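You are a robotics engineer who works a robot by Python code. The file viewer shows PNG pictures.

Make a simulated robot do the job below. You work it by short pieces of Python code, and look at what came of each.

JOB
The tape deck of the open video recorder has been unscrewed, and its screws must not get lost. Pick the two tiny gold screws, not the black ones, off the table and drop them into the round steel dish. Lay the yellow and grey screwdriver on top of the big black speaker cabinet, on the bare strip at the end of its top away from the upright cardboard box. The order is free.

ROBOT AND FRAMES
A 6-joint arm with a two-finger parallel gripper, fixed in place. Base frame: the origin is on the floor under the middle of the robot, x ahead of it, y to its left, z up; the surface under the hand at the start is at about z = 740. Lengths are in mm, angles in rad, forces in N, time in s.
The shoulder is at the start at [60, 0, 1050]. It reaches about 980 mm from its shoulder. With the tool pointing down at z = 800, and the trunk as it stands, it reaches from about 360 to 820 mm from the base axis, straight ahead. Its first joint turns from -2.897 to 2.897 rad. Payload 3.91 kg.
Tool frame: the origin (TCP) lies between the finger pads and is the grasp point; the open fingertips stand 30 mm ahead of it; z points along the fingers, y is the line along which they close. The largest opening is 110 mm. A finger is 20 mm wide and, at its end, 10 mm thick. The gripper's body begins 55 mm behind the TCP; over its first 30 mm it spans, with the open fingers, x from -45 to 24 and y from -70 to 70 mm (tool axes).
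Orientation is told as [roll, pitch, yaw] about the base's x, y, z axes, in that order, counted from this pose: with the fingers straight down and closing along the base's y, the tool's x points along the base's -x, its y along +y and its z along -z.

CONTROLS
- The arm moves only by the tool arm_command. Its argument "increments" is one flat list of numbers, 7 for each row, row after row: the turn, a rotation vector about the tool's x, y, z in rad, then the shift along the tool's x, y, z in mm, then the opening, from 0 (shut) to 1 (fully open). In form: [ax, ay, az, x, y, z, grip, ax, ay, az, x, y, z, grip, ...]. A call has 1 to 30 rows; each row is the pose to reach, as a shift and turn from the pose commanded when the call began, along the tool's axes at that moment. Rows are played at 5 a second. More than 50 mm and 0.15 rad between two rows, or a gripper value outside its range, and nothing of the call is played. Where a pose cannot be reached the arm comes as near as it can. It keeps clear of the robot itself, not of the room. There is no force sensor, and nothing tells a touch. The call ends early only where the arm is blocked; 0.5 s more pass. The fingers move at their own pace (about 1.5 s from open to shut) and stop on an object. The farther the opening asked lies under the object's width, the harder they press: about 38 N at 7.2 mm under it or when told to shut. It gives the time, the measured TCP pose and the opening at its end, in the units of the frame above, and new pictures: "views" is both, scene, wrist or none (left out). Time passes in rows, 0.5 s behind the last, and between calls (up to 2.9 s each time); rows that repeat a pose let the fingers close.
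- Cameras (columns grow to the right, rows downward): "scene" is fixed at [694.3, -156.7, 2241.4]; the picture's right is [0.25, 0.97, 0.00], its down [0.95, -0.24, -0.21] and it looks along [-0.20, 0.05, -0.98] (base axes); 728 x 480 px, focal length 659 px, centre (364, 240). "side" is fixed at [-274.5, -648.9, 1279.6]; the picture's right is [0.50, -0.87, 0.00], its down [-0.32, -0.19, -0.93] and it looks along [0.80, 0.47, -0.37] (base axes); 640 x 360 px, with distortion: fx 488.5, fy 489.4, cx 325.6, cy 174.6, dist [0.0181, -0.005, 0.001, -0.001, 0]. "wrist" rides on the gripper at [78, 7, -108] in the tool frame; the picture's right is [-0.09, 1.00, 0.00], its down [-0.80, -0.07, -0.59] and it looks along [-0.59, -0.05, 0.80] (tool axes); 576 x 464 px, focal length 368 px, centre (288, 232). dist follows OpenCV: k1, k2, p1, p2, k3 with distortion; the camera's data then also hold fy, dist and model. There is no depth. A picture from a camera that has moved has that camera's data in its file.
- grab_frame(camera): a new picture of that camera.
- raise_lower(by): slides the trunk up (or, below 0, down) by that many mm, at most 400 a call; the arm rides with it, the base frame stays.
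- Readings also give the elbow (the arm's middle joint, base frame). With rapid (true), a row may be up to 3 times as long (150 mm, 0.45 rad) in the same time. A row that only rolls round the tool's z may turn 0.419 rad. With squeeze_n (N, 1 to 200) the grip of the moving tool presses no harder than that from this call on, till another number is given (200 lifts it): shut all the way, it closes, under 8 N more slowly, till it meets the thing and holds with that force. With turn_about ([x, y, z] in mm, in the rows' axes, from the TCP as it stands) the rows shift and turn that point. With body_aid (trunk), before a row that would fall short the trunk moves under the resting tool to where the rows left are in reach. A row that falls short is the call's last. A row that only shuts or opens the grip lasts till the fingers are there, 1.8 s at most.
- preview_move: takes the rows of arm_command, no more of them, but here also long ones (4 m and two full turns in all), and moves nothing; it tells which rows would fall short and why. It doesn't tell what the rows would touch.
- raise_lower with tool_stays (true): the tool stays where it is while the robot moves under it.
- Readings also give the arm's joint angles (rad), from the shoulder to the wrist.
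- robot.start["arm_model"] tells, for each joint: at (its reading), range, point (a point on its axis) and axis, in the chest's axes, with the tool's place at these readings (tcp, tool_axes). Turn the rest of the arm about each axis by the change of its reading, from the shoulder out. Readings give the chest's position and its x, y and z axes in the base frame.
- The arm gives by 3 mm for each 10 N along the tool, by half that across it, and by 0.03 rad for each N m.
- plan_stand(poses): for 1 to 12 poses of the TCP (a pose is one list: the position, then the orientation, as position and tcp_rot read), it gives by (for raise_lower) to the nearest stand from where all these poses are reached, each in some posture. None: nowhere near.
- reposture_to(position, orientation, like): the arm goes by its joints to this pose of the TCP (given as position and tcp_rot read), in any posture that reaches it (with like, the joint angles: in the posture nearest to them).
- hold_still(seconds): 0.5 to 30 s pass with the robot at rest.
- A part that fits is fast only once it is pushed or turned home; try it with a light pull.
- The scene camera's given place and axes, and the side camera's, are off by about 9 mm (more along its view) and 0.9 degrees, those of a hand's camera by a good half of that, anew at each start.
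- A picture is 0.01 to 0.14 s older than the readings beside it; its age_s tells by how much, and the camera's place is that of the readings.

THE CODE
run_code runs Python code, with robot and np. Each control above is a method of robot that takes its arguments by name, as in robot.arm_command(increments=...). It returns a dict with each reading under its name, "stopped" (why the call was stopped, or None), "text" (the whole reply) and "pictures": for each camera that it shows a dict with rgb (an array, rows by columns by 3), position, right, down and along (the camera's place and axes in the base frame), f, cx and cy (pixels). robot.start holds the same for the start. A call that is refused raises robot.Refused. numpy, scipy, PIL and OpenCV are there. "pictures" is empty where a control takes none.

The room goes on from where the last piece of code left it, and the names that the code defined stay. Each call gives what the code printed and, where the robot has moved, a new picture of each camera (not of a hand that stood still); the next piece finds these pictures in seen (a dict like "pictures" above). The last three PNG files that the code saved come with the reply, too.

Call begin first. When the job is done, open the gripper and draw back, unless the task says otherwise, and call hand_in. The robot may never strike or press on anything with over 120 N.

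Request:
begin()

```text
The code runs in /workdir/runs/start0.
clock: 0.0
position: [553.7, 124.7, 1167.7]
tcp_rot: [-0.001, 0.0, 0.001]
width: 109.9
joint angles: [-0.248, 0.265, 0.0, 1.55, 0.0, 1.326, 0.248]
elbow: [197.4, 34.9, 1428.8]
trunk travel left (down, up): [-475.0, 135.0]
chest position: [1.1, 0.9, 1049.1]
chest axes: [[1.0, -0.0002, -0.0001], [0.0002, 1.0, 0.0], [0.0001, 0.0, 1.0]]
at 0 s; pictures: scene, wrist, side
```

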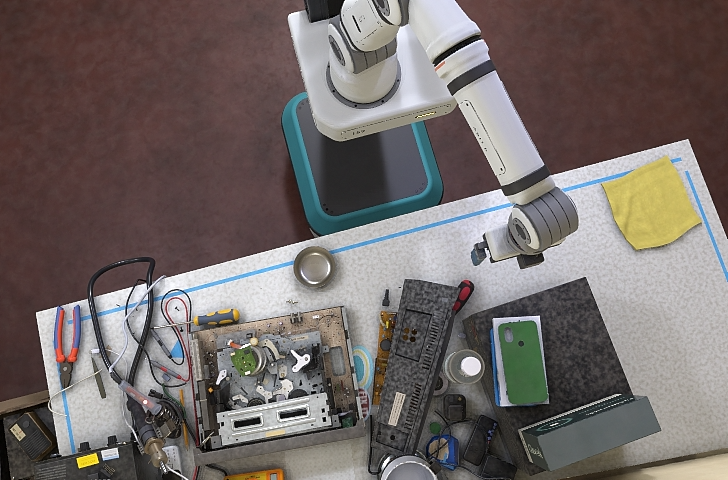

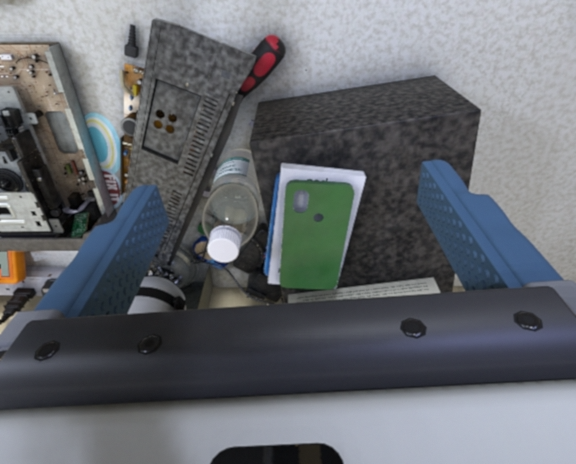

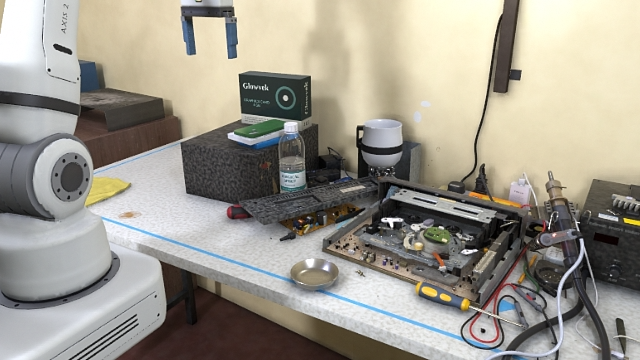

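```python
from PIL import Image
import cv2
print(robot.start.keys())
P=robot.start['pictures']
for k,v in P.items():
    print(k,{a:(b if a!='rgb' else b.shape) for a,b in v.items()})
print(robot.start['arm_model'])
def crop(p,x0,y0,x1,y1,s,name):
    im=Image.fromarray(p['rgb'] if isinstance(p,dict) else p).crop((x0,y0,x1,y1)).resize((int((x1-x0)*s),int((y1-y0)*s)),Image.BICUBIC)
    im.save(name)
crop(P['scene'],160,230,380,380,5,'a.png')
crop(P['side'],270,220,530,350,4,'b.png')
crop(P['scene'],440,240,680,480,4,'c.png')
```

```text
dict_keys(['stopped', 'text', 'clock', 'position', 'tcp_rot', 'width', 'joint angles', 'elbow', 'trunk travel left (down, up)', 'chest position', 'chest axes', 'pictures', 'arm_model'])
scene {'position': array([ 694.3, -156.7, 2241.4]), 'right': array([0.2474, 0.9689, 0.    ]), 'down': array([ 0.948 , -0.2421, -0.2065]), 'along': array([-0.2001,  0.0511, -0.9785]), 'f': 659.4, 'cx': 364.0, 'cy': 240.0, 'age_s': 0.106, 'rgb': (480, 728, 3)}
wrist {'position': array([ 477.2,  132.4, 1275.4]), 'right': array([8.790e-02, 9.961e-01, 4.000e-04]), 'down': array([ 0.801 , -0.0709,  0.5944]), 'along': array([ 0.5921, -0.052 , -0.8042]), 'f': 367.9, 'cx': 288.0, 'cy': 232.0, 'age_s': 0.08, 'rgb': (464, 576, 3)}
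side {'position': array([-274.5, -648.9, 1279.6]), 'right': array([ 0.501 , -0.8655,  0.    ]), 'down': array([-0.322 , -0.1864, -0.9282]), 'along': array([ 0.8033,  0.465 , -0.372 ]), 'f': 488.5, 'cx': 325.6, 'cy': 174.6, 'fy': 489.4, 'dist': array([ 0.0181, -0.005 ,  0.001 , -0.001 ,  0.    ]), 'model': 'radial', 'age_s': 0.095, 'rgb': (360, 640, 3)}
{'at': [-0.24784, 0.26564, 0.0, 1.5502, -0.00017, 1.32593, 0.24801], 'range': [[-2.86234, 2.86234], [-1.46608, 2.05949], [0.0, 0.0], [0.03491, 2.56563], [-2.86234, 2.86234], [-2.00713, 2.00713], [-3.00197, 3.00197]], 'point': [[59.9, 0.0, -159.8], [59.9, 0.0, 0.2], [90.4, 7.7, 116.0], [197.0, 34.7, 376.2], [317.2, 65.1, 384.2], [553.8, 125.0, 323.2], [553.9, 125.0, 253.2]], 'axis': [[0.0001, 0.0, -1.0], [-0.2453, 0.9694, 0.0], [0.0, 0.0, 0.0], [-0.2453, 0.9694, 0.0], [0.9405, 0.238, -0.2424], [-0.2453, 0.9694, -0.0001], [0.0001, -0.0001, -1.0]], 'slides': [False, False, False, False, False, False, False], 'tcp': [553.9, 124.9, 118.2], 'tool_axes': [[-1.0, 0.0002, -0.0001], [0.0002, 1.0, -0.0001], [0.0001, -0.0001, -1.0]]}
at 0 s; pictures: a.png, b.png, c.png
```

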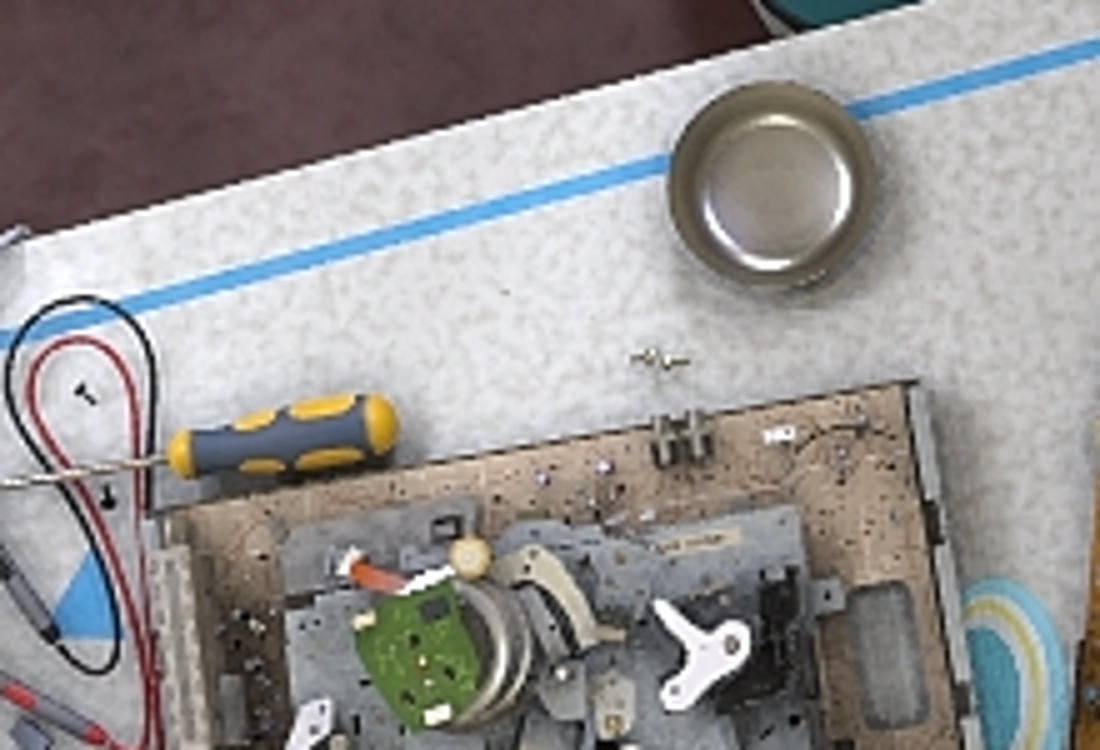

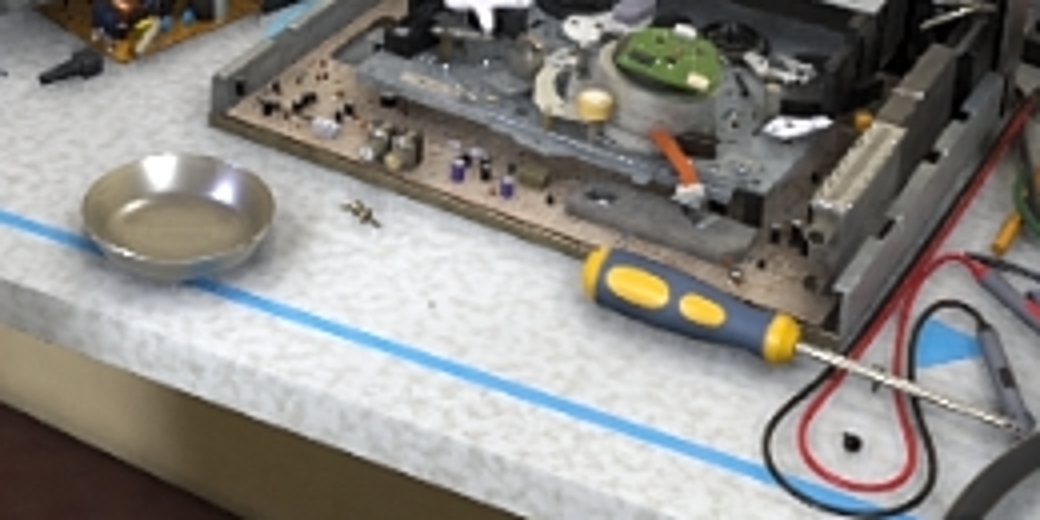

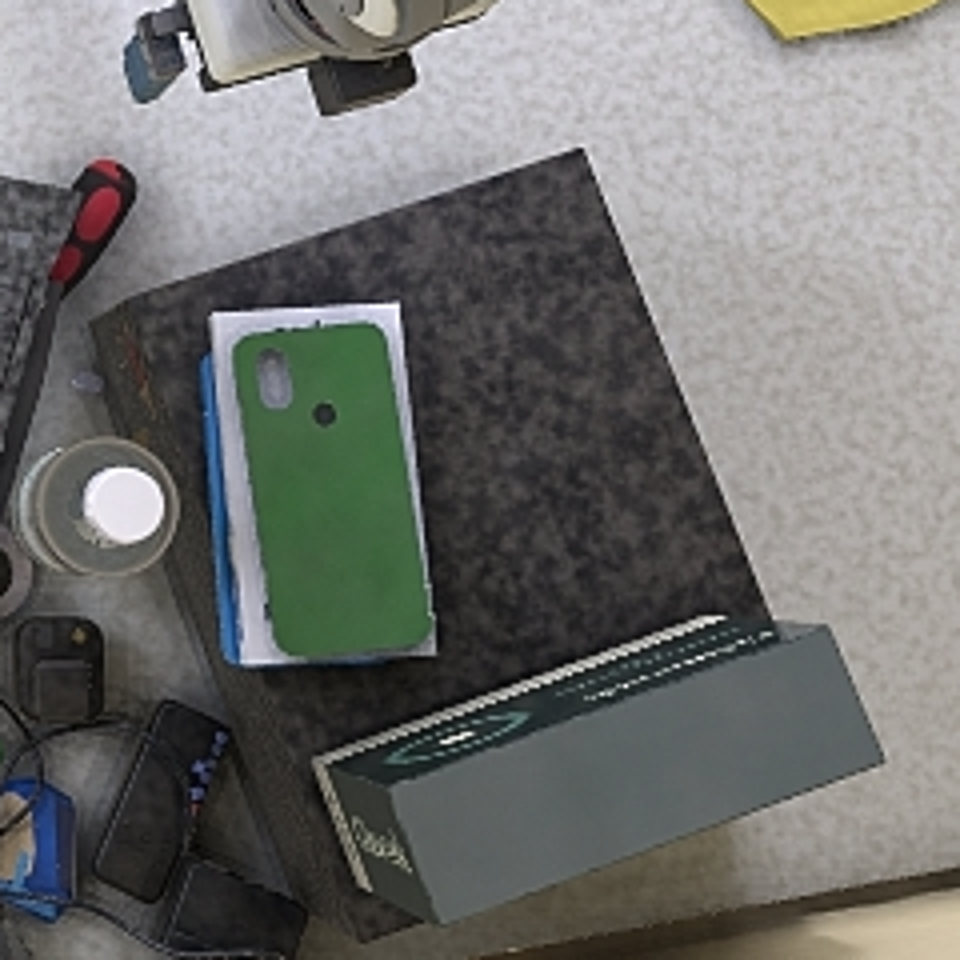

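```python
from scipy.spatial.transform import Rotation as Rot
R0=np.diag([-1.,1,-1])
def RM(rpy): return Rot.from_euler('xyz',rpy).as_matrix()@R0
def RPY(R): return Rot.from_matrix(R@R0.T).as_euler('xyz')
def ray(p,u,v):
    if 'dist' in p:
        K=np.array([[p['f'],0,p['cx']],[0,p['fy'],p['cy']],[0,0,1]])
        x,y=cv2.undistortPoints(np.array([[[u,v]]],float),K,np.array(p['dist']))[0,0]
    else:
        x=(u-p['cx'])/p['f'];y=(v-p['cy'])/p['f']
    d=np.array(p['along'])+x*np.array(p['right'])+y*np.array(p['down'])
    return np.array(p['position'],float),d/np.linalg.norm(d)
def bp(p,u,v,z):
    o,d=ray(p,u,v); return o+d*(z-o[2])/d[2]
def proj(p,X):
    d=np.array(X,float)-p['position']
    z=d@p['along'];return np.array([p['cx']+p['f']*(d@p['right'])/z,p['cy']+p.get('fy',p['f'])*(d@p['down'])/z])
def tri(obs):
    A=np.zeros((3,3));b=np.zeros(3);rs=[]
    for p,u,v in obs:
        o,d=ray(p,u,v);M=np.eye(3)-np.outer(d,d);A+=M;b+=M@o;rs.append((o,M))
    X=np.linalg.solve(A,b)
    return X,[round(float(np.linalg.norm(M@(X-o))),2) for o,M in rs]
np.set_printoptions(precision=3,suppress=True)
S=P['scene'];D=P['side'];W=P['wrist']
print('screws',bp(S,292,302,742),bp(D,360.5,273,742),tri([(S,292,302),(D,360.5,273)]))
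print('dish',bp(S,314.5,267,760),bp(D,314.5,273,760),tri([(S,314.5,267),(D,314.5,273)]))
print('handle end',tri([(S,239,314.5),(D,416,287)]))
print('handle front',tri([(S,194,321),(D,469,306)]))
print('spk corner',tri([(S,585.5,277.5),(W,479,110),(D,181,143)]))
print('spk corner2',tri([(S,472,315),(W,251,142),(D,258,155)]))
for uv in [(585.5,277.5),(472,315),(633,395),(493,318),(540,316),(549,404),(497,406)]:
    print(uv,bp(S,*uv,880))
```

```text
screws [ 486.984 -273.083  742.   ] [ 471.093 -296.751  742.   ] (array([ 488.086, -280.734,  727.418]), [7.23, 7.23])
dish [ 424.342 -204.051  760.   ] [ 402.299 -232.767  760.   ] (array([ 424.398, -210.847,  740.801]), [7.12, 7.12])
handle end (array([ 485.906, -401.327,  737.033]), [4.76, 4.76])
handle front (array([ 475.103, -503.554,  739.287]), [5.16, 5.16])
spk corner (array([619.936, 333.168, 870.159]), [17.31, 8.34, 10.68])
spk corner2 (array([632.885,  80.101, 876.741]), [14.37, 7.5, 9.44])
(585.5, 277.5) [607.573 342.077 880.   ]
(472, 315) [623.982  90.93  880.   ]
(633, 395) [858.225 359.539 880.   ]
(493, 318) [640.597 131.089 880.   ]
(540, 316) [660.61  226.069 880.   ]
(549, 404) [833.219 190.597 880.   ]
(497, 406) [811.158  88.472 880.   ]
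at 0 s; pictures: none, as the robot has not moved
```

```python
st={'p':np.array(robot.start['position'],float),'R':RM(robot.start['tcp_rot']),'g':1.0}
last=robot.start
LOG=[]
def rows_to(p,R,g,step=40,astep=0.12,hold=0,g0=None):
    p0,Rc=st['p'],st['R']
    dp=Rc.T@(np.array(p,float)-p0); rv=Rot.from_matrix(Rc.T@R).as_rotvec()
    n=max(1,int(np.ceil(max(np.linalg.norm(dp)/step,np.linalg.norm(rv)/astep))))
    rows=[list(rv*(i/n))+list(dp*(i/n))+[g] for i in range(1,n+1)]
    rows+= [rows[-1]]*hold
    return rows
def go(p=None,R=None,g=None,step=40,astep=0.12,hold=0,views='none',**kw):
    global last
    p=st['p'] if p is None else np.array(p,float)
    R=st['R'] if R is None else R
    g=st['g'] if g is None else g
    rows=rows_to(p,R,g,step,astep,hold)
    if len(rows)>30:
        # split in two
        mid=(st['p']+p)/2; Rm=st['R']@Rot.from_rotvec(Rot.from_matrix(st['R'].T@R).as_rotvec()/2).as_matrix()
        r=go(mid,Rm,g,step,astep,0,'none',**kw)
        if r['stopped']: return r
        return go(p,R,g,step,astep,hold,views,**kw)
    args=dict(increments=[float(x) for r in rows for x in r],**kw)
    if views!='none': args['views']=views
    r=robot.arm_command(**args)
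    last=r
    st.update(p=p.copy(),R=R.copy(),g=g)
    e=np.array(r['position'])-p
    ae=Rot.from_matrix(RM(r['tcp_rot'])@R.T).as_rotvec()
    print('t',r['clock'],'pos',r['position'],'err',e.round(1),'aerr',ae.round(3),'w',r['width'],'stopped',r['stopped'])
    if r['stopped'] or np.linalg.norm(e)>6: print(r['text'])
    return r
def prev(p,R,g=None):
    rows=rows_to(p,R,st['g'] if g is None else g)
    r=robot.preview_move(increments=[float(x) for r in rows for x in r]); print(r['text']); return r
def snap(name=None,cam='wrist'):
    r=robot.grab_frame(camera=cam)
    p=r['pictures'][cam]
    p=dict(p); p['tcp']=np.array(last['position'],float); p['R']=RM(last['tcp_rot'])
    if name: V[name]=p
    return p
V={}
V['w0']=dict(W,tcp=np.array(robot.start['position']),R=RM(robot.start['tcp_rot']))
prev([480,-280,1100],RM([0,0,0]))
r=go([480,-280,1100],RM([0,0,0]))
print(r['text'])
p=snap('w1')
r=go([480,-280,900],RM([0,0,0]))
print(r['text'])
p=snap('w2')
crop(V['w1'],0,0,576,464,2,'a.png')
crop(V['w2'],0,0,576,464,2,'b.png')
```

```text
every row is in reach
t 2.7 pos [479.9, -277.7, 1098.7] err [-0.1  2.3 -1.3] aerr [0.001 0.    0.001] w 109.9 stopped None
clock: 2.7
position: [479.9, -277.7, 1098.7]
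tcp_rot: [0.001, 0.0, 0.001]
width: 109.9
joint angles: [0.586, 0.293, 0.0, 1.705, 0.002, 1.145, -0.586]
elbow: [187.4, -85.7, 1422.7]
joints allow a turn about the tool's z of: [3.491, -2.443]
trunk travel left (down, up): [-475.0, 135.0]
chest position: [0.9, 1.3, 1049.2]
chest axes: [[1.0, -0.0002, 0.0001], [0.0002, 1.0, -0.0005], [-0.0001, 0.0005, 1.0]]
t 4.2 pos [480.8, -280.4, 897.8] err [ 0.8 -0.4 -2.2] aerr [-0.001  0.002  0.001] w 109.9 stopped None
clock: 4.2
position: [480.8, -280.4, 897.8]
tcp_rot: [-0.001, 0.002, 0.001]
width: 109.9
joint angles: [0.586, 0.56, 0.0, 1.906, 0.0, 0.677, -0.586]
elbow: [263.4, -136.5, 1366.9]
joints allow a turn about the tool's z of: [3.491, -2.443]
trunk travel left (down, up): [-475.0, 135.0]
chest position: [0.9, 1.0, 1049.2]
chest axes: [[1.0, -0.0002, 0.0001], [0.0002, 1.0, -0.0001], [-0.0001, 0.0001, 1.0]]
at 4 s; pictures: scene, wrist, side, a.png, b.png
```

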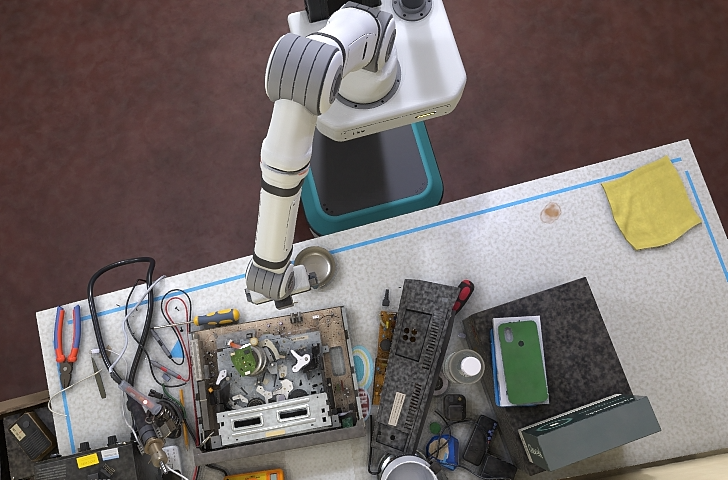

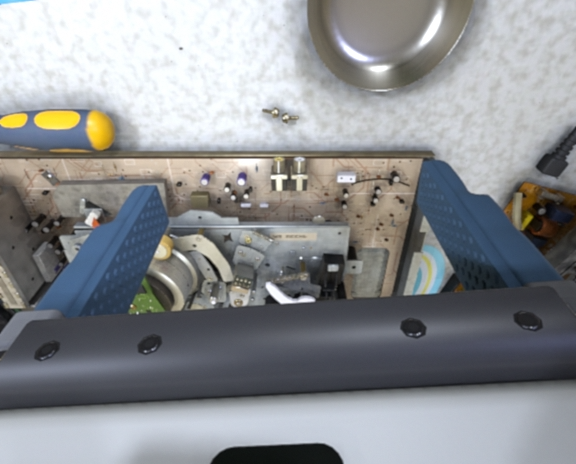

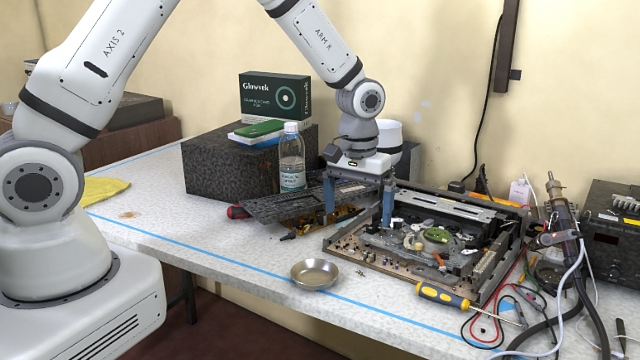

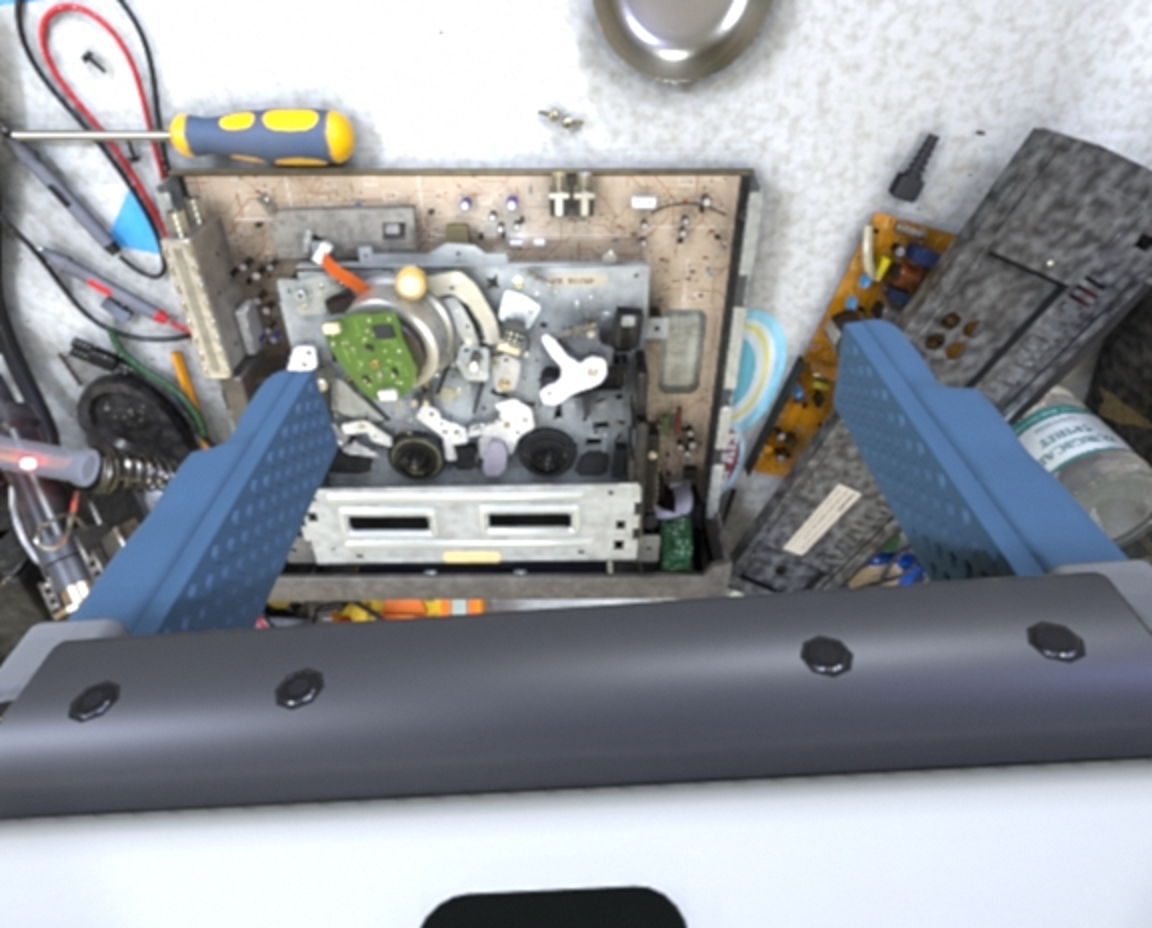

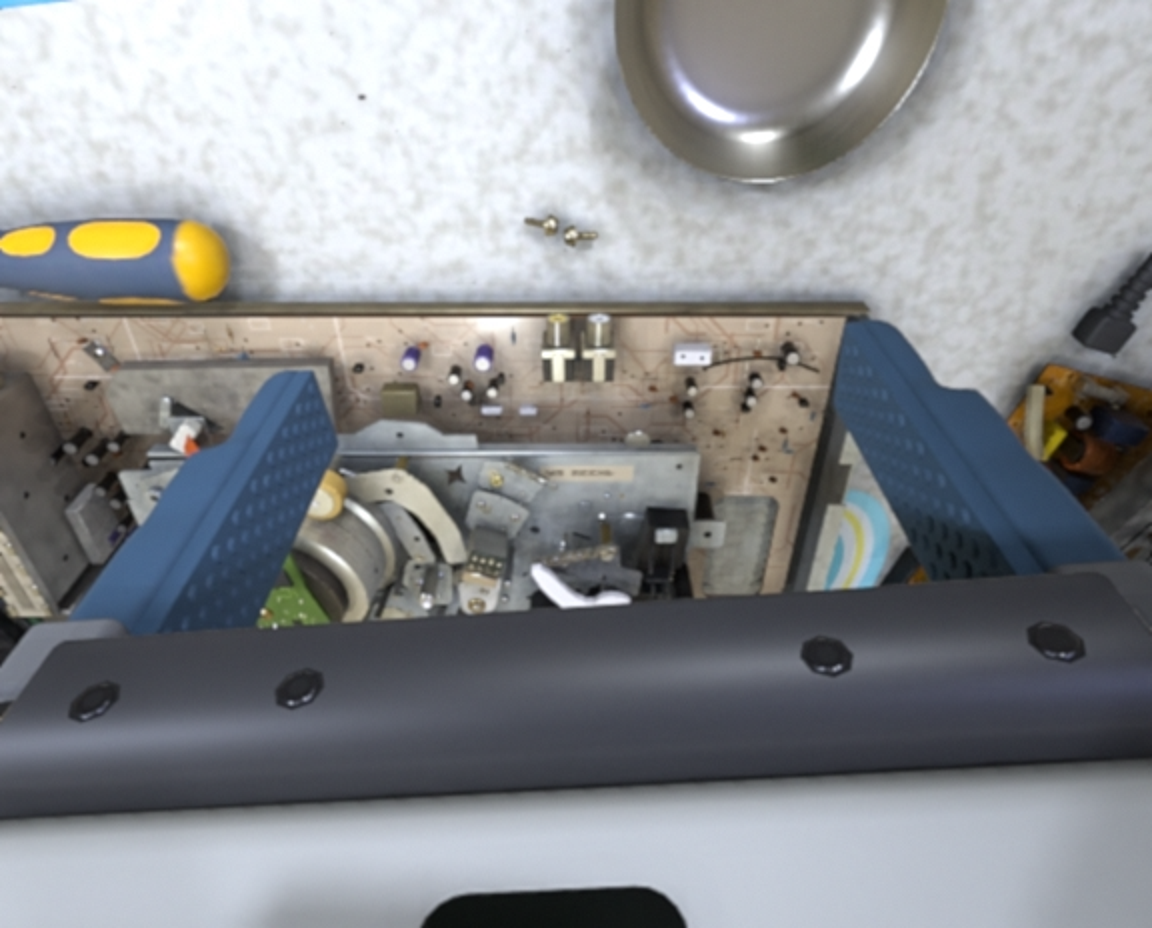

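```python
def snap(name=None,cam='wrist'):
    global last
    r=robot.grab_frame(camera=cam)
    p=dict(r['pictures'][cam])
    rr=r if 'position' in r else last
    p['tcp']=np.array(rr['position'],float); p['R']=RM(rr['tcp_rot']); p['width']=rr['width']
    if name: V[name]=p
    return p
r=robot.grab_frame(camera='wrist'); print(r['text'])
views=[([440,-280,880],[0,0,0]),([450,-320,880],[0,0,0.7]),([470,-290,880],[0,0,1.4]),([450,-250,900],[0,0,-0.7]),([470,-280,880],[0,0,-1.4]),([450,-280,900],[0,0.35,0]),([450,-330,900],[0.3,0.2,0]),([450,-260,900],[-0.3,0.0,0])]
for i,(pp,rp) in enumerate(views):
    r=go(pp,RM(rp),hold=3)
    if r['stopped']: break
    snap('c%d'%i)
ims=[V['c%d'%i]['rgb'] for i in range(8)]
Image.fromarray(np.vstack([np.hstack(ims[:3]),np.hstack(ims[3:6]),np.hstack(ims[6:]+[ims[0]*0])])).save('a.png')
```

```text
taken
t 5.3 pos [441.1, -280.4, 879.3] err [ 1.1 -0.4 -0.7] aerr [-0.001 -0.     0.001] w 109.9 stopped None
t 7.2 pos [449.0, -319.4, 880.5] err [-1.   0.6  0.5] aerr [ 0.002  0.003 -0.001] w 109.9 stopped None
t 9.1 pos [471.1, -288.7, 880.0] err [1.1 1.3 0. ] aerr [-0.003  0.001  0.003] w 109.9 stopped None
t 13.4 pos [449.3, -249.5, 899.2] err [-0.7  0.5 -0.8] aerr [ 0.003 -0.005 -0.002] w 109.9 stopped None
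t 15.3 pos [469.0, -279.0, 879.1] err [-1.   1.  -0.9] aerr [ 0.006  0.002 -0.002] w 109.9 stopped None
t 18.4 pos [449.2, -278.4, 900.2] err [-0.8  1.6  0.2] aerr [ 0.002  0.002 -0.001] w 109.9 stopped None
t 19.8 pos [450.1, -329.5, 901.1] err [0.1 0.5 1.1] aerr [-0.002 -0.     0.003] w 109.9 stopped None
t 21.7 pos [450.8, -260.1, 901.4] err [ 0.8 -0.1  1.4] aerr [-0.001 -0.005 -0.001] w 109.9 stopped None
at 22 s; pictures: scene, wrist, side, a.png
```

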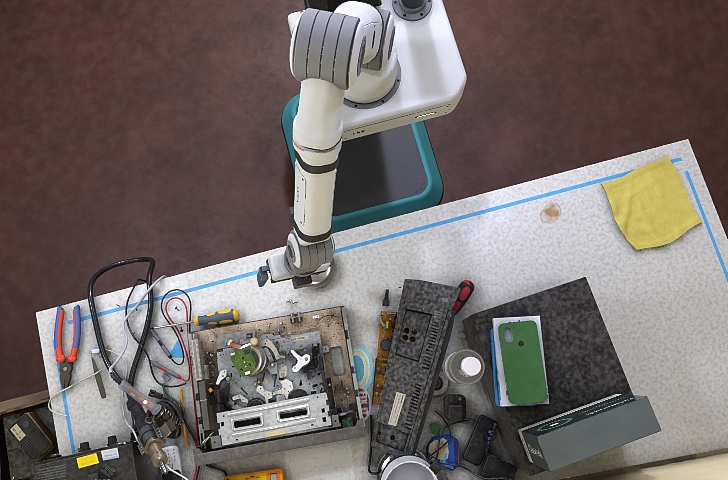

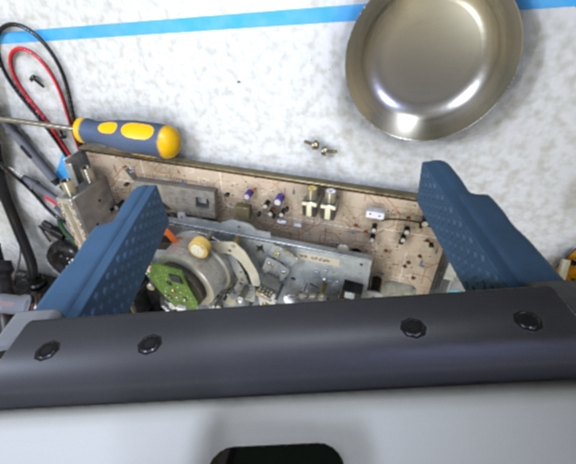

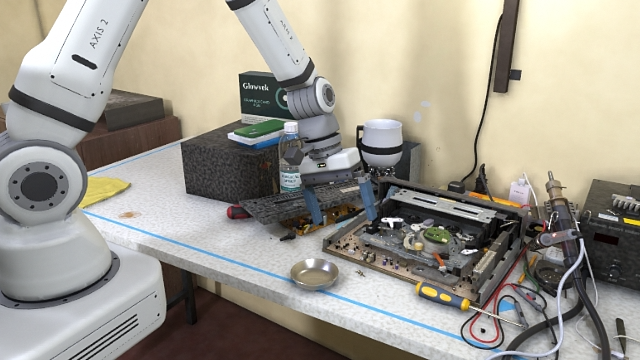

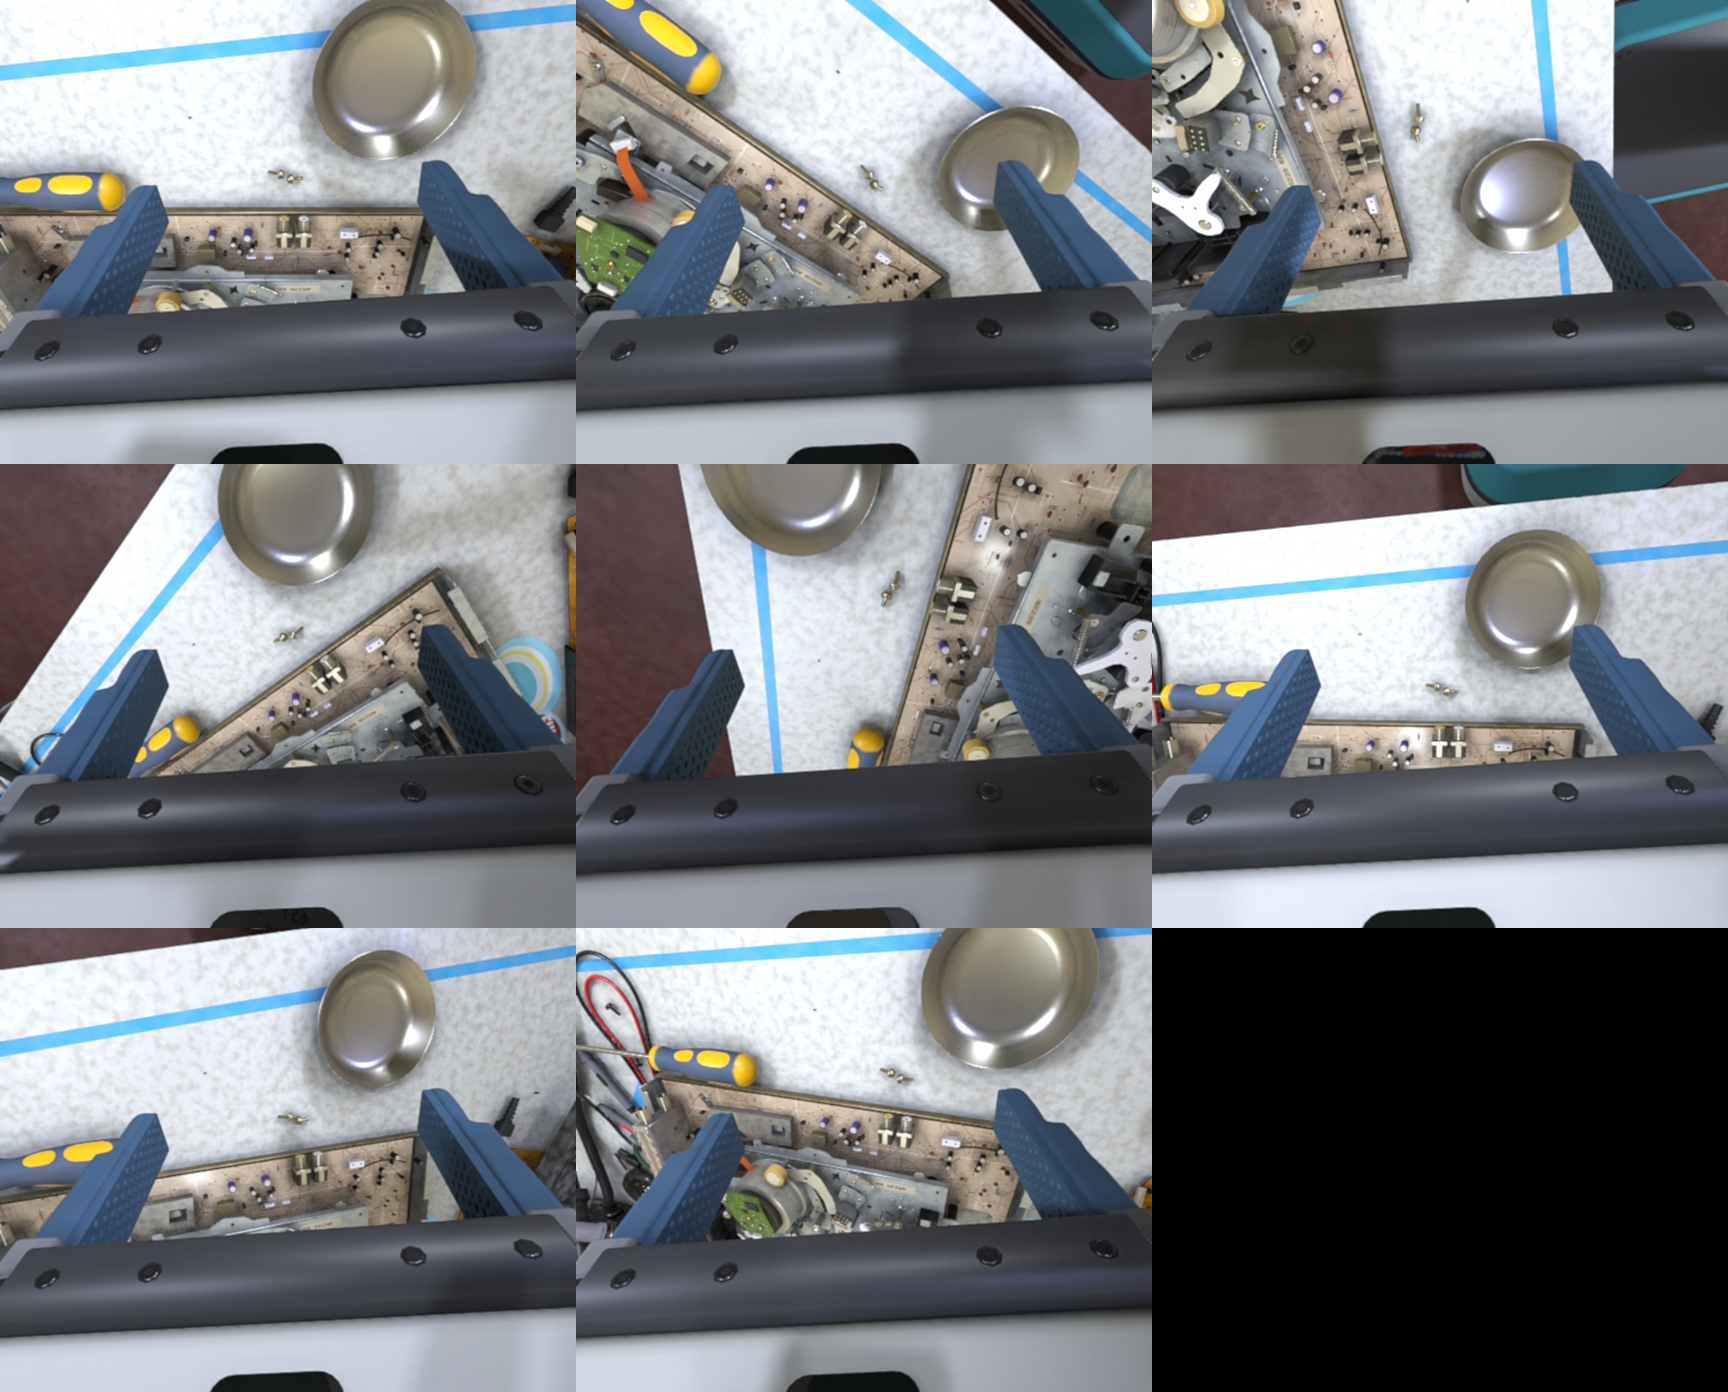

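```python
from scipy.optimize import least_squares
from scipy.sparse import lil_matrix
def camR(p): return np.array([p['right'],p['down'],p['along']]).T
for k in ['w0','w1','w2']+['c%d'%i for i in range(8)]:
    p=V[k]; print(k,p['R'].T@(p['position']-p['tcp']),(p['R'].T@camR(p)).T.ravel())
def ortho(p,x0,x1,y0,y1,z,res):
    xs=np.arange(x0,x1,res);ys=np.arange(y0,y1,res)
    X,Y=np.meshgrid(xs,ys,indexing='ij')
    d=np.stack([X,Y,np.full_like(X,z)],-1)-p['position']
    zz=d@p['along'];u=p['cx']+p['f']*(d@p['right'])/zz;v=p['cy']+p['f']*(d@p['down'])/zz
    u[zz<1]=-100
    return cv2.remap(p['rgb'],(u-0.5).astype('f4'),(v-0.5).astype('f4'),cv2.INTER_CUBIC),u,v
gm=np.full((464,576),255,np.uint8)
cv2.fillPoly(gm,[np.array([(0,310),(30,300),(85,225),(110,212),(130,180),(162,180),(175,220),(140,305),(455,285),(412,205),(415,155),(445,152),(475,188),(495,190),(560,275),(576,275),(576,464),(0,464)])],0)
sift=cv2.SIFT_create(contrastThreshold=0.01)
names=['w1','w2']+['c%d'%i for i in range(8)]
F={}
for k in names:
    im,u,v=ortho(V[k],330,680,-520,-80,745,0.5)
    m=cv2.remap(gm,u.astype('f4'),v.astype('f4'),cv2.INTER_NEAREST); m=cv2.erode(m,np.ones((9,9),np.uint8))
    kp,de=sift.detectAndCompute(cv2.cvtColor(im,cv2.COLOR_RGB2GRAY),m)
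    pts=np.array([q.pt for q in kp])-0.25
    X=np.c_[330+pts[:,1]*0.5,-520+pts[:,0]*0.5,np.full(len(pts),745.)]
    uv=np.array([proj(V[k],x) for x in X])
    F[k]=(X,uv,de); print(k,len(kp))
par={}
def find(a):
    while par.setdefault(a,a)!=a: a=par[a]
    return a
bf=cv2.BFMatcher()
for i,a in enumerate(names):
    for b in names[i+1:]:
        n=0
        for m1,m2 in bf.knnMatch(F[a][2],F[b][2],k=2):
            if m1.distance<0.7*m2.distance and np.linalg.norm(F[a][0][m1.queryIdx]-F[b][0][m1.trainIdx])<25:
                X,e=tri([(V[a],*F[a][1][m1.queryIdx]),(V[b],*F[b][1][m1.trainIdx])])
                if e[0]<5:
                    par[find((a,m1.queryIdx))]=find((b,m1.trainIdx));n+=1
tr={}
for a in list(par): tr.setdefault(find(a),[]).append(a)
tracks=[t for t in tr.values() if len(t)>=4 and len(set(a for a,_ in t))==len(t)]
print(len(tracks))
```

```text
w0 [  76.492    7.669 -107.708] [-0.089  0.996 -0.001 -0.801 -0.072 -0.594 -0.592 -0.052  0.804]
w1 [  78.293    7.487 -108.493] [-0.089  0.996 -0.001 -0.801 -0.072 -0.595 -0.593 -0.052  0.804]
w2 [  79.41    8.37 -109.05] [-0.089  0.996 -0.001 -0.799 -0.072 -0.596 -0.594 -0.052  0.803]
c0 [  78.793    6.77  -108.907] [-0.089  0.996  0.001 -0.801 -0.071 -0.594 -0.592 -0.053  0.804]
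c1 [  78.352    6.395 -108.403] [-0.091  0.996 -0.002 -0.8   -0.075 -0.595 -0.593 -0.053  0.804]
c2 [  78.554    7.947 -109.265] [-0.089  0.996  0.    -0.801 -0.071 -0.595 -0.593 -0.053  0.804]
c3 [  77.652    7.093 -109.015] [-0.087  0.996  0.002 -0.802 -0.068 -0.594 -0.592 -0.053  0.804]
c4 [  77.737    7.142 -109.743] [-0.087  0.996 -0.    -0.801 -0.07  -0.594 -0.592 -0.051  0.804]
c5 [  76.704    6.316 -108.176] [-0.087  0.996  0.001 -0.801 -0.07  -0.594 -0.592 -0.053  0.804]
c6 [  76.693    7.366 -107.212] [-0.089  0.996  0.003 -0.801 -0.07  -0.594 -0.592 -0.055  0.804]
c7 [  78.332    5.994 -107.922] [-0.085  0.996  0.    -0.802 -0.068 -0.593 -0.591 -0.051  0.805]
w1 2183
w2 2914
c0 2339
c1 2692
c2 2366
c3 2277
c4 2237
c5 1752
c6 2366
c7 2503
801
at 22 s; pictures: none, as the robot has not moved
```

```python
def ba(tracks,names,free_pose=(0.5,0.0015),est_f=False):
    obs=[(names.index(a),j,*F[a][1][i]) for j,t in enumerate(tracks) for a,i in t]
    obs=np.array(obs);ci=obs[:,0].astype(int);pi=obs[:,1].astype(int);uv=obs[:,2:]
    X0=np.array([tri([(V[a],*F[a][1][i]) for a,i in t])[0] for t in tracks])
    Cp=np.array([V[k]['position'] for k in names]);CR=np.array([camR(V[k]) for k in names])
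    nc=len(names)
    def res(x):
        h=x[:8];dp=x[8:8+6*nc].reshape(nc,6);X=x[8+6*nc:].reshape(-1,3)
        Rh=Rot.from_rotvec(h[3:6]*1e-3).as_matrix()
        R=Rot.from_rotvec(dp[:,3:]*1e-3).as_matrix()@CR@Rh
        C=Cp+CR@h[:3]+dp[:,:3]
        d=np.einsum('nji,nj->ni',R[ci],X[pi]-C[ci])
        q=d[:,:2]/d[:,2:]
        q=q*(1+h[7]*1e-3*(q**2).sum(1,keepdims=True))
        r=(np.array([288,232])+(367.9+h[6])*q-uv)/0.35
        return np.r_[r.ravel(),h[:3]/4,h[3:6]/8,h[6:]/(5 if est_f else 0.001),(dp[:,:3]/free_pose[0]).ravel(),(dp[:,3:]/(free_pose[1]*1e3)).ravel()]
    x0=np.r_[np.zeros(8+6*nc),X0.ravel()]
    n=len(obs);sp=lil_matrix((2*n+8+6*nc,len(x0)),dtype=int)
    for a in range(2):
        rr=np.arange(n)*2+a
        for j in range(8): sp[rr,j]=1
        for j in range(6): sp[rr,8+6*ci+j]=1
        for j in range(3): sp[rr,8+6*nc+3*pi+j]=1
    sp[2*n:,:8+6*nc]=1
    s=least_squares(res,x0,jac_sparsity=sp,loss='soft_l1',x_scale='jac',max_nfev=60,tr_options=dict(atol=1e-10,btol=1e-10))
    r=res(s.x)[:2*n].reshape(-1,2)*0.35
    e=np.linalg.norm(r,axis=1)
    te=np.zeros(len(tracks));np.maximum.at(te,pi,e)
    print('median',np.median(e),'h',s.x[:8])
    return s.x[:8],s.x[8:8+6*nc].reshape(nc,6),s.x[8+6*nc:].reshape(-1,3),te
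tr2=sorted(tracks,key=lambda t:-len(t))[:400]
h,dp,X,te=ba(tr2,names)
tr3=[t for t,e in zip(tr2,te) if e<0.8]; print(len(tr3))
h,dp,X,te=ba(tr3,names)
print(dp)
tb=X[(X[:,0]<490)&(abs(X[:,2]-740)<12)]
print(len(tb),np.percentile(tb[:,2],[10,25,50,75,90]))
h2,dp2,X2,te2=ba(tr3,names,(0.05,0.0001))
tb=X2[(X2[:,0]<490)&(abs(X2[:,2]-740)<12)]
print(len(tb),np.percentile(tb[:,2],[10,25,50,75,90]))
h3,dp3,X3,te3=ba(tr3,names,est_f=True)
```

```text
median 0.16232110557373336 h [-0.341 -1.574 -1.011  9.215 -2.696  5.469 -0.     0.   ]
355
median 0.15066136668090868 h [-0.303 -1.536 -1.085  9.242 -2.899  5.626 -0.     0.   ]
[[ 0.043 -0.072 -0.346 -0.253  0.008 -0.157]
 [ 0.983 -1.118 -0.259 -0.013  0.996 -0.186]
 [ 0.166  0.9    0.135  0.662 -0.982 -0.014]
 [ 0.624  0.261 -0.298 -0.266 -0.701  2.376]
 [-0.137 -0.235 -0.461 -0.644  0.31   0.333]
 [-0.069  0.637  0.131  0.586 -0.199 -0.309]
 [-0.196 -0.399 -0.225 -0.191  0.153 -0.357]
 [-0.341 -0.126  0.728 -1.333 -0.141  0.674]
 [-1.242 -0.532  1.506  0.065  1.161 -0.937]
 [ 0.095  1.583  0.183  0.739 -0.727  0.197]]
254 [738.794 738.975 739.105 739.231 739.352]
median 0.15818569533310448 h [ 0.024 -1.822 -0.245  9.519 -5.056  8.5   -0.     0.   ]
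254 [737.948 738.16  738.313 738.429 738.591]
median 0.15061423601579038 h [-0.294 -1.548 -0.989  9.207 -2.953  5.693 -0.193 -0.202]
at 22 s; pictures: none, as the robot has not moved
```

```python
from scipy.optimize._numdiff import approx_derivative, group_columns
MP=np.array([78.,7,-108.5]); 
MR=Rot.from_matrix(np.array([V[k]['R'].T@camR(V[k]) for k in names])).mean().as_matrix()
MP=np.mean([V[k]['R'].T@(V[k]['position']-V[k]['tcp']) for k in names],0);print(MP)
def ba(tracks,names,free_pose=(0.5,0.0015),src='cam'):
    obs=[(names.index(a),j,*F[a][1][i]) for j,t in enumerate(tracks) for a,i in t]
    obs=np.array(obs);ci=obs[:,0].astype(int);pi=obs[:,1].astype(int);uv=obs[:,2:]
    X0=np.array([tri([(V[a],*F[a][1][i]) for a,i in t])[0] for t in tracks])
    Cp=np.array([V[k]['position'] for k in names]);CR=np.array([camR(V[k]) for k in names])
    if src=='tcp':
        Cp=np.array([V[k]['tcp']+V[k]['R']@MP for k in names]);CR=np.array([V[k]['R']@MR for k in names])
    nc=len(names)
    def res(x):
        h=x[:6];dp=x[6:6+6*nc].reshape(nc,6);X=x[6+6*nc:].reshape(-1,3)
        Rh=Rot.from_rotvec(h[3:6]*1e-3).as_matrix()
        R=Rot.from_rotvec(dp[:,3:]*1e-3).as_matrix()@CR@Rh
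        C=Cp+CR@h[:3]+dp[:,:3]
        d=np.einsum('nji,nj->ni',R[ci],X[pi]-C[ci])
        q=d[:,:2]/d[:,2:]
        r=(np.array([288,232])+367.9*q-uv)/0.2
        return np.r_[r.ravel(),h[:3]/3,h[3:6]/6,(dp[:,:3]/free_pose[0]).ravel(),(dp[:,3:]/(free_pose[1]*1e3)).ravel()]
    x=np.r_[np.zeros(6+6*nc),X0.ravel()]
    n=len(obs);sp=lil_matrix((2*n+6+6*nc,len(x)),dtype=int)
    for a in range(2):
        rr=np.arange(n)*2+a
        for j in range(6): sp[rr,j]=1
        for j in range(6): sp[rr,6+6*ci+j]=1
        for j in range(3): sp[rr,6+6*nc+3*pi+j]=1
    sp[2*n:,:6+6*nc]=1
    sp=sp.tocsr();gr=group_columns(sp)
    for it in range(5):
        J=approx_derivative(res,x,method='2-point',abs_step=1e-4,sparsity=(sp,gr));r=res(x)
        H=(J.T@J).toarray();x=x-np.linalg.solve(H,J.T@r)
    r=res(x);cov=np.linalg.inv(H)
    print(src,free_pose,'cost',(r[:2*n]**2).sum(),(r[2*n:]**2).sum(),'h',x[:6],'sd',np.sqrt(np.diag(cov))[:6])
    X=x[6+6*nc:].reshape(-1,3);tb=X[(X[:,0]<490)&(abs(X[:,2]-740)<6)]
    co=np.linalg.lstsq(np.c_[np.ones(len(tb)),tb[:,:2]-[480,-280]],tb[:,2],rcond=None)[0];print('  table',co)
    return x[:6],x[6:6+6*nc].reshape(nc,6),X
for src in ['cam','tcp']:
    for fp in [(0.05,0.0002),(0.3,0.001),(0.8,0.002)]:
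        h,dp,X=ba(tr3,names,fp,src)
    print(dp)
```

```text
[  78.052    7.088 -108.618]
cam (0.05, 0.0002) cost 3804.74586139621 2197.57865561718 h [-0.607 -1.274 -0.572  9.375 -1.015  3.524] sd [0.101 0.101 0.165 0.252 0.455 0.594]
  table [740.179  -0.001  -0.003]
cam (0.3, 0.001) cost 3107.1313678799947 139.29038647928567 h [-0.355 -1.301 -1.46   9.286 -2.057  4.345] sd [0.246 0.376 0.615 0.614 1.159 1.659]
  table [739.64    0.001   0.   ]
cam (0.8, 0.002) cost 3089.9460481797414 30.782975274735797 h [-0.295 -1.396 -1.306  9.003 -2.514  5.232] sd [0.491 0.836 1.322 1.051 1.896 2.617]
  table [739.616   0.002   0.001]
[[ 0.032 -0.249 -0.689 -0.105  0.053 -0.206]
 [ 1.399 -1.259 -0.231  0.214  2.505 -0.273]
 [ 0.228  0.807  0.08   0.691 -0.943 -0.174]
 [ 0.684  0.286 -0.395 -0.435 -0.869  2.321]
 [-0.126 -0.32  -0.598 -0.262  0.052  0.29 ]
 [-0.125  0.574 -0.023  0.401 -0.395 -0.543]
 [-0.394 -0.501 -0.292  0.003 -0.358 -0.433]
 [-0.679 -0.183  0.589 -1.586 -0.959  0.642]
 [-1.05  -0.562  1.472  0.282  2.005 -0.838]
 [ 0.031  1.405  0.087  0.64  -1.211 -0.001]]
tcp (0.05, 0.0002) cost 3448.762216621406 950.4330601995807 h [ 1.15  -0.896 -3.305  7.196 -9.248 14.998] sd [0.102 0.102 0.165 0.251 0.454 0.592]
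  table [740.757   0.005   0.002]
tcp (0.3, 0.001) cost 3099.890326160357 77.84567928246574 h [ 0.392 -0.87  -2.776  8.147 -5.015  8.233] sd [0.247 0.376 0.615 0.613 1.159 1.658]
  table [740.191   0.003  -0.   ]
tcp (0.8, 0.002) cost 3090.010788876809 21.30472856885402 h [ 0.229 -1.04  -2.222  8.237 -4.008  7.06 ] sd [0.492 0.834 1.321 1.051 1.896 2.617]
  table [739.806   0.003   0.   ]
[[-0.042  0.178 -0.221  0.886 -0.146 -0.771]
 [ 0.391  0.057  0.227  1.32   0.519 -0.754]
 [-0.363  0.655  0.312  0.165 -0.304 -1.178]
 [ 1.052 -0.35  -0.683  0.788 -0.484 -0.939]
 [-0.526 -0.45   0.029 -0.615 -0.375 -0.456]
 [ 0.042  0.69   0.261 -0.476  0.724  0.709]
 [-0.407 -0.338  0.716  0.123 -1.872  0.761]
 [ 0.199 -0.874 -0.26  -1.227 -1.189  1.294]
 [-0.236  0.185 -0.157 -1.748  2.058 -0.762]
 [-0.11   0.249 -0.224  0.106  1.384  2.263]]
at 22 s; pictures: none, as the robot has not moved
```

```python
from PIL import ImageDraw
for k in V:
    p=V[k]
    if 'raw' not in p: p['raw']=(p['position'].copy(),camR(p))
def avgpose(p):
    C=(p['raw'][0]+p['tcp']+p['R']@MP)/2
    R=Rot.from_matrix(np.array([p['raw'][1],p['R']@MR])).mean().as_matrix()
    return C,R
def setpose(p,C,R): p.update(position=C,right=R[:,0],down=R[:,1],along=R[:,2])
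for k in V: setpose(V[k],*avgpose(V[k]))
H,dp,X=ba(tr3,names,(0.45,0.0012))
RH=Rot.from_rotvec(H[3:]*1e-3).as_matrix()
def fix(p):
    C,R=avgpose(p); setpose(p,C+R@H[:3],R@RH); return p
for k in V: fix(V[k])
for k,d in zip(names,dp):
    p=V[k]; setpose(p,p['position']+d[:3],Rot.from_rotvec(d[3:]*1e-3).as_matrix()@camR(p))
MAPX=X.copy()
_snap=snap
def snap(name=None):
    p=_snap(name); p['raw']=(np.array(p['position']),camR(p)); return fix(p)
def oview(p,x0,x1,y0,y1,z,res,grid=10,marks=()):
    im=Image.fromarray(ortho(p,x0,x1,y0,y1,z,res)[0]);d=ImageDraw.Draw(im)
    w,hh=im.size
    for x in np.arange(np.ceil(x0/grid)*grid,x1,grid):
        d.line([(0,(x-x0)/res),(8,(x-x0)/res)],fill=(255,0,0));d.text((10,(x-x0)/res-5),'%g'%x,fill=(255,0,0))
        for y in np.arange(np.ceil(y0/grid)*grid,y1,grid):
            a,b=(y-y0)/res,(x-x0)/res; d.line([(a-2,b),(a+2,b)],fill=(255,0,0));d.line([(a,b-2),(a,b+2)],fill=(255,0,0))
    for y in np.arange(np.ceil(y0/grid)*grid,y1,grid):
        d.text(((y-y0)/res-10,2),'%g'%y,fill=(255,0,0))
    for m in marks:
        a,b=(m[1]-y0)/res,(m[0]-x0)/res; d.ellipse([a-3,b-3,a+3,b+3],outline=(0,255,0))
    return np.array(im)
ims=[oview(V[k],465,515,-305,-255,742,0.1) for k in ['w2','c0','c2','c3','c4','c5']]
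Image.fromarray(np.vstack([np.hstack(ims[:3]),np.hstack(ims[3:])])).save('a.png')
Image.fromarray(oview(V['w1'],380,620,-640,-140,745,0.35,20)).save('b.png')
```

```text
cam (0.45, 0.0012) cost 3093.666416459286 39.74467018351484 h [ 0.052 -1.131 -2.015  8.728 -3.784  6.859] sd [0.314 0.522 0.844 0.703 1.334 1.902]
  table [739.849   0.002   0.   ]
at 22 s; pictures: a.png, b.png
```

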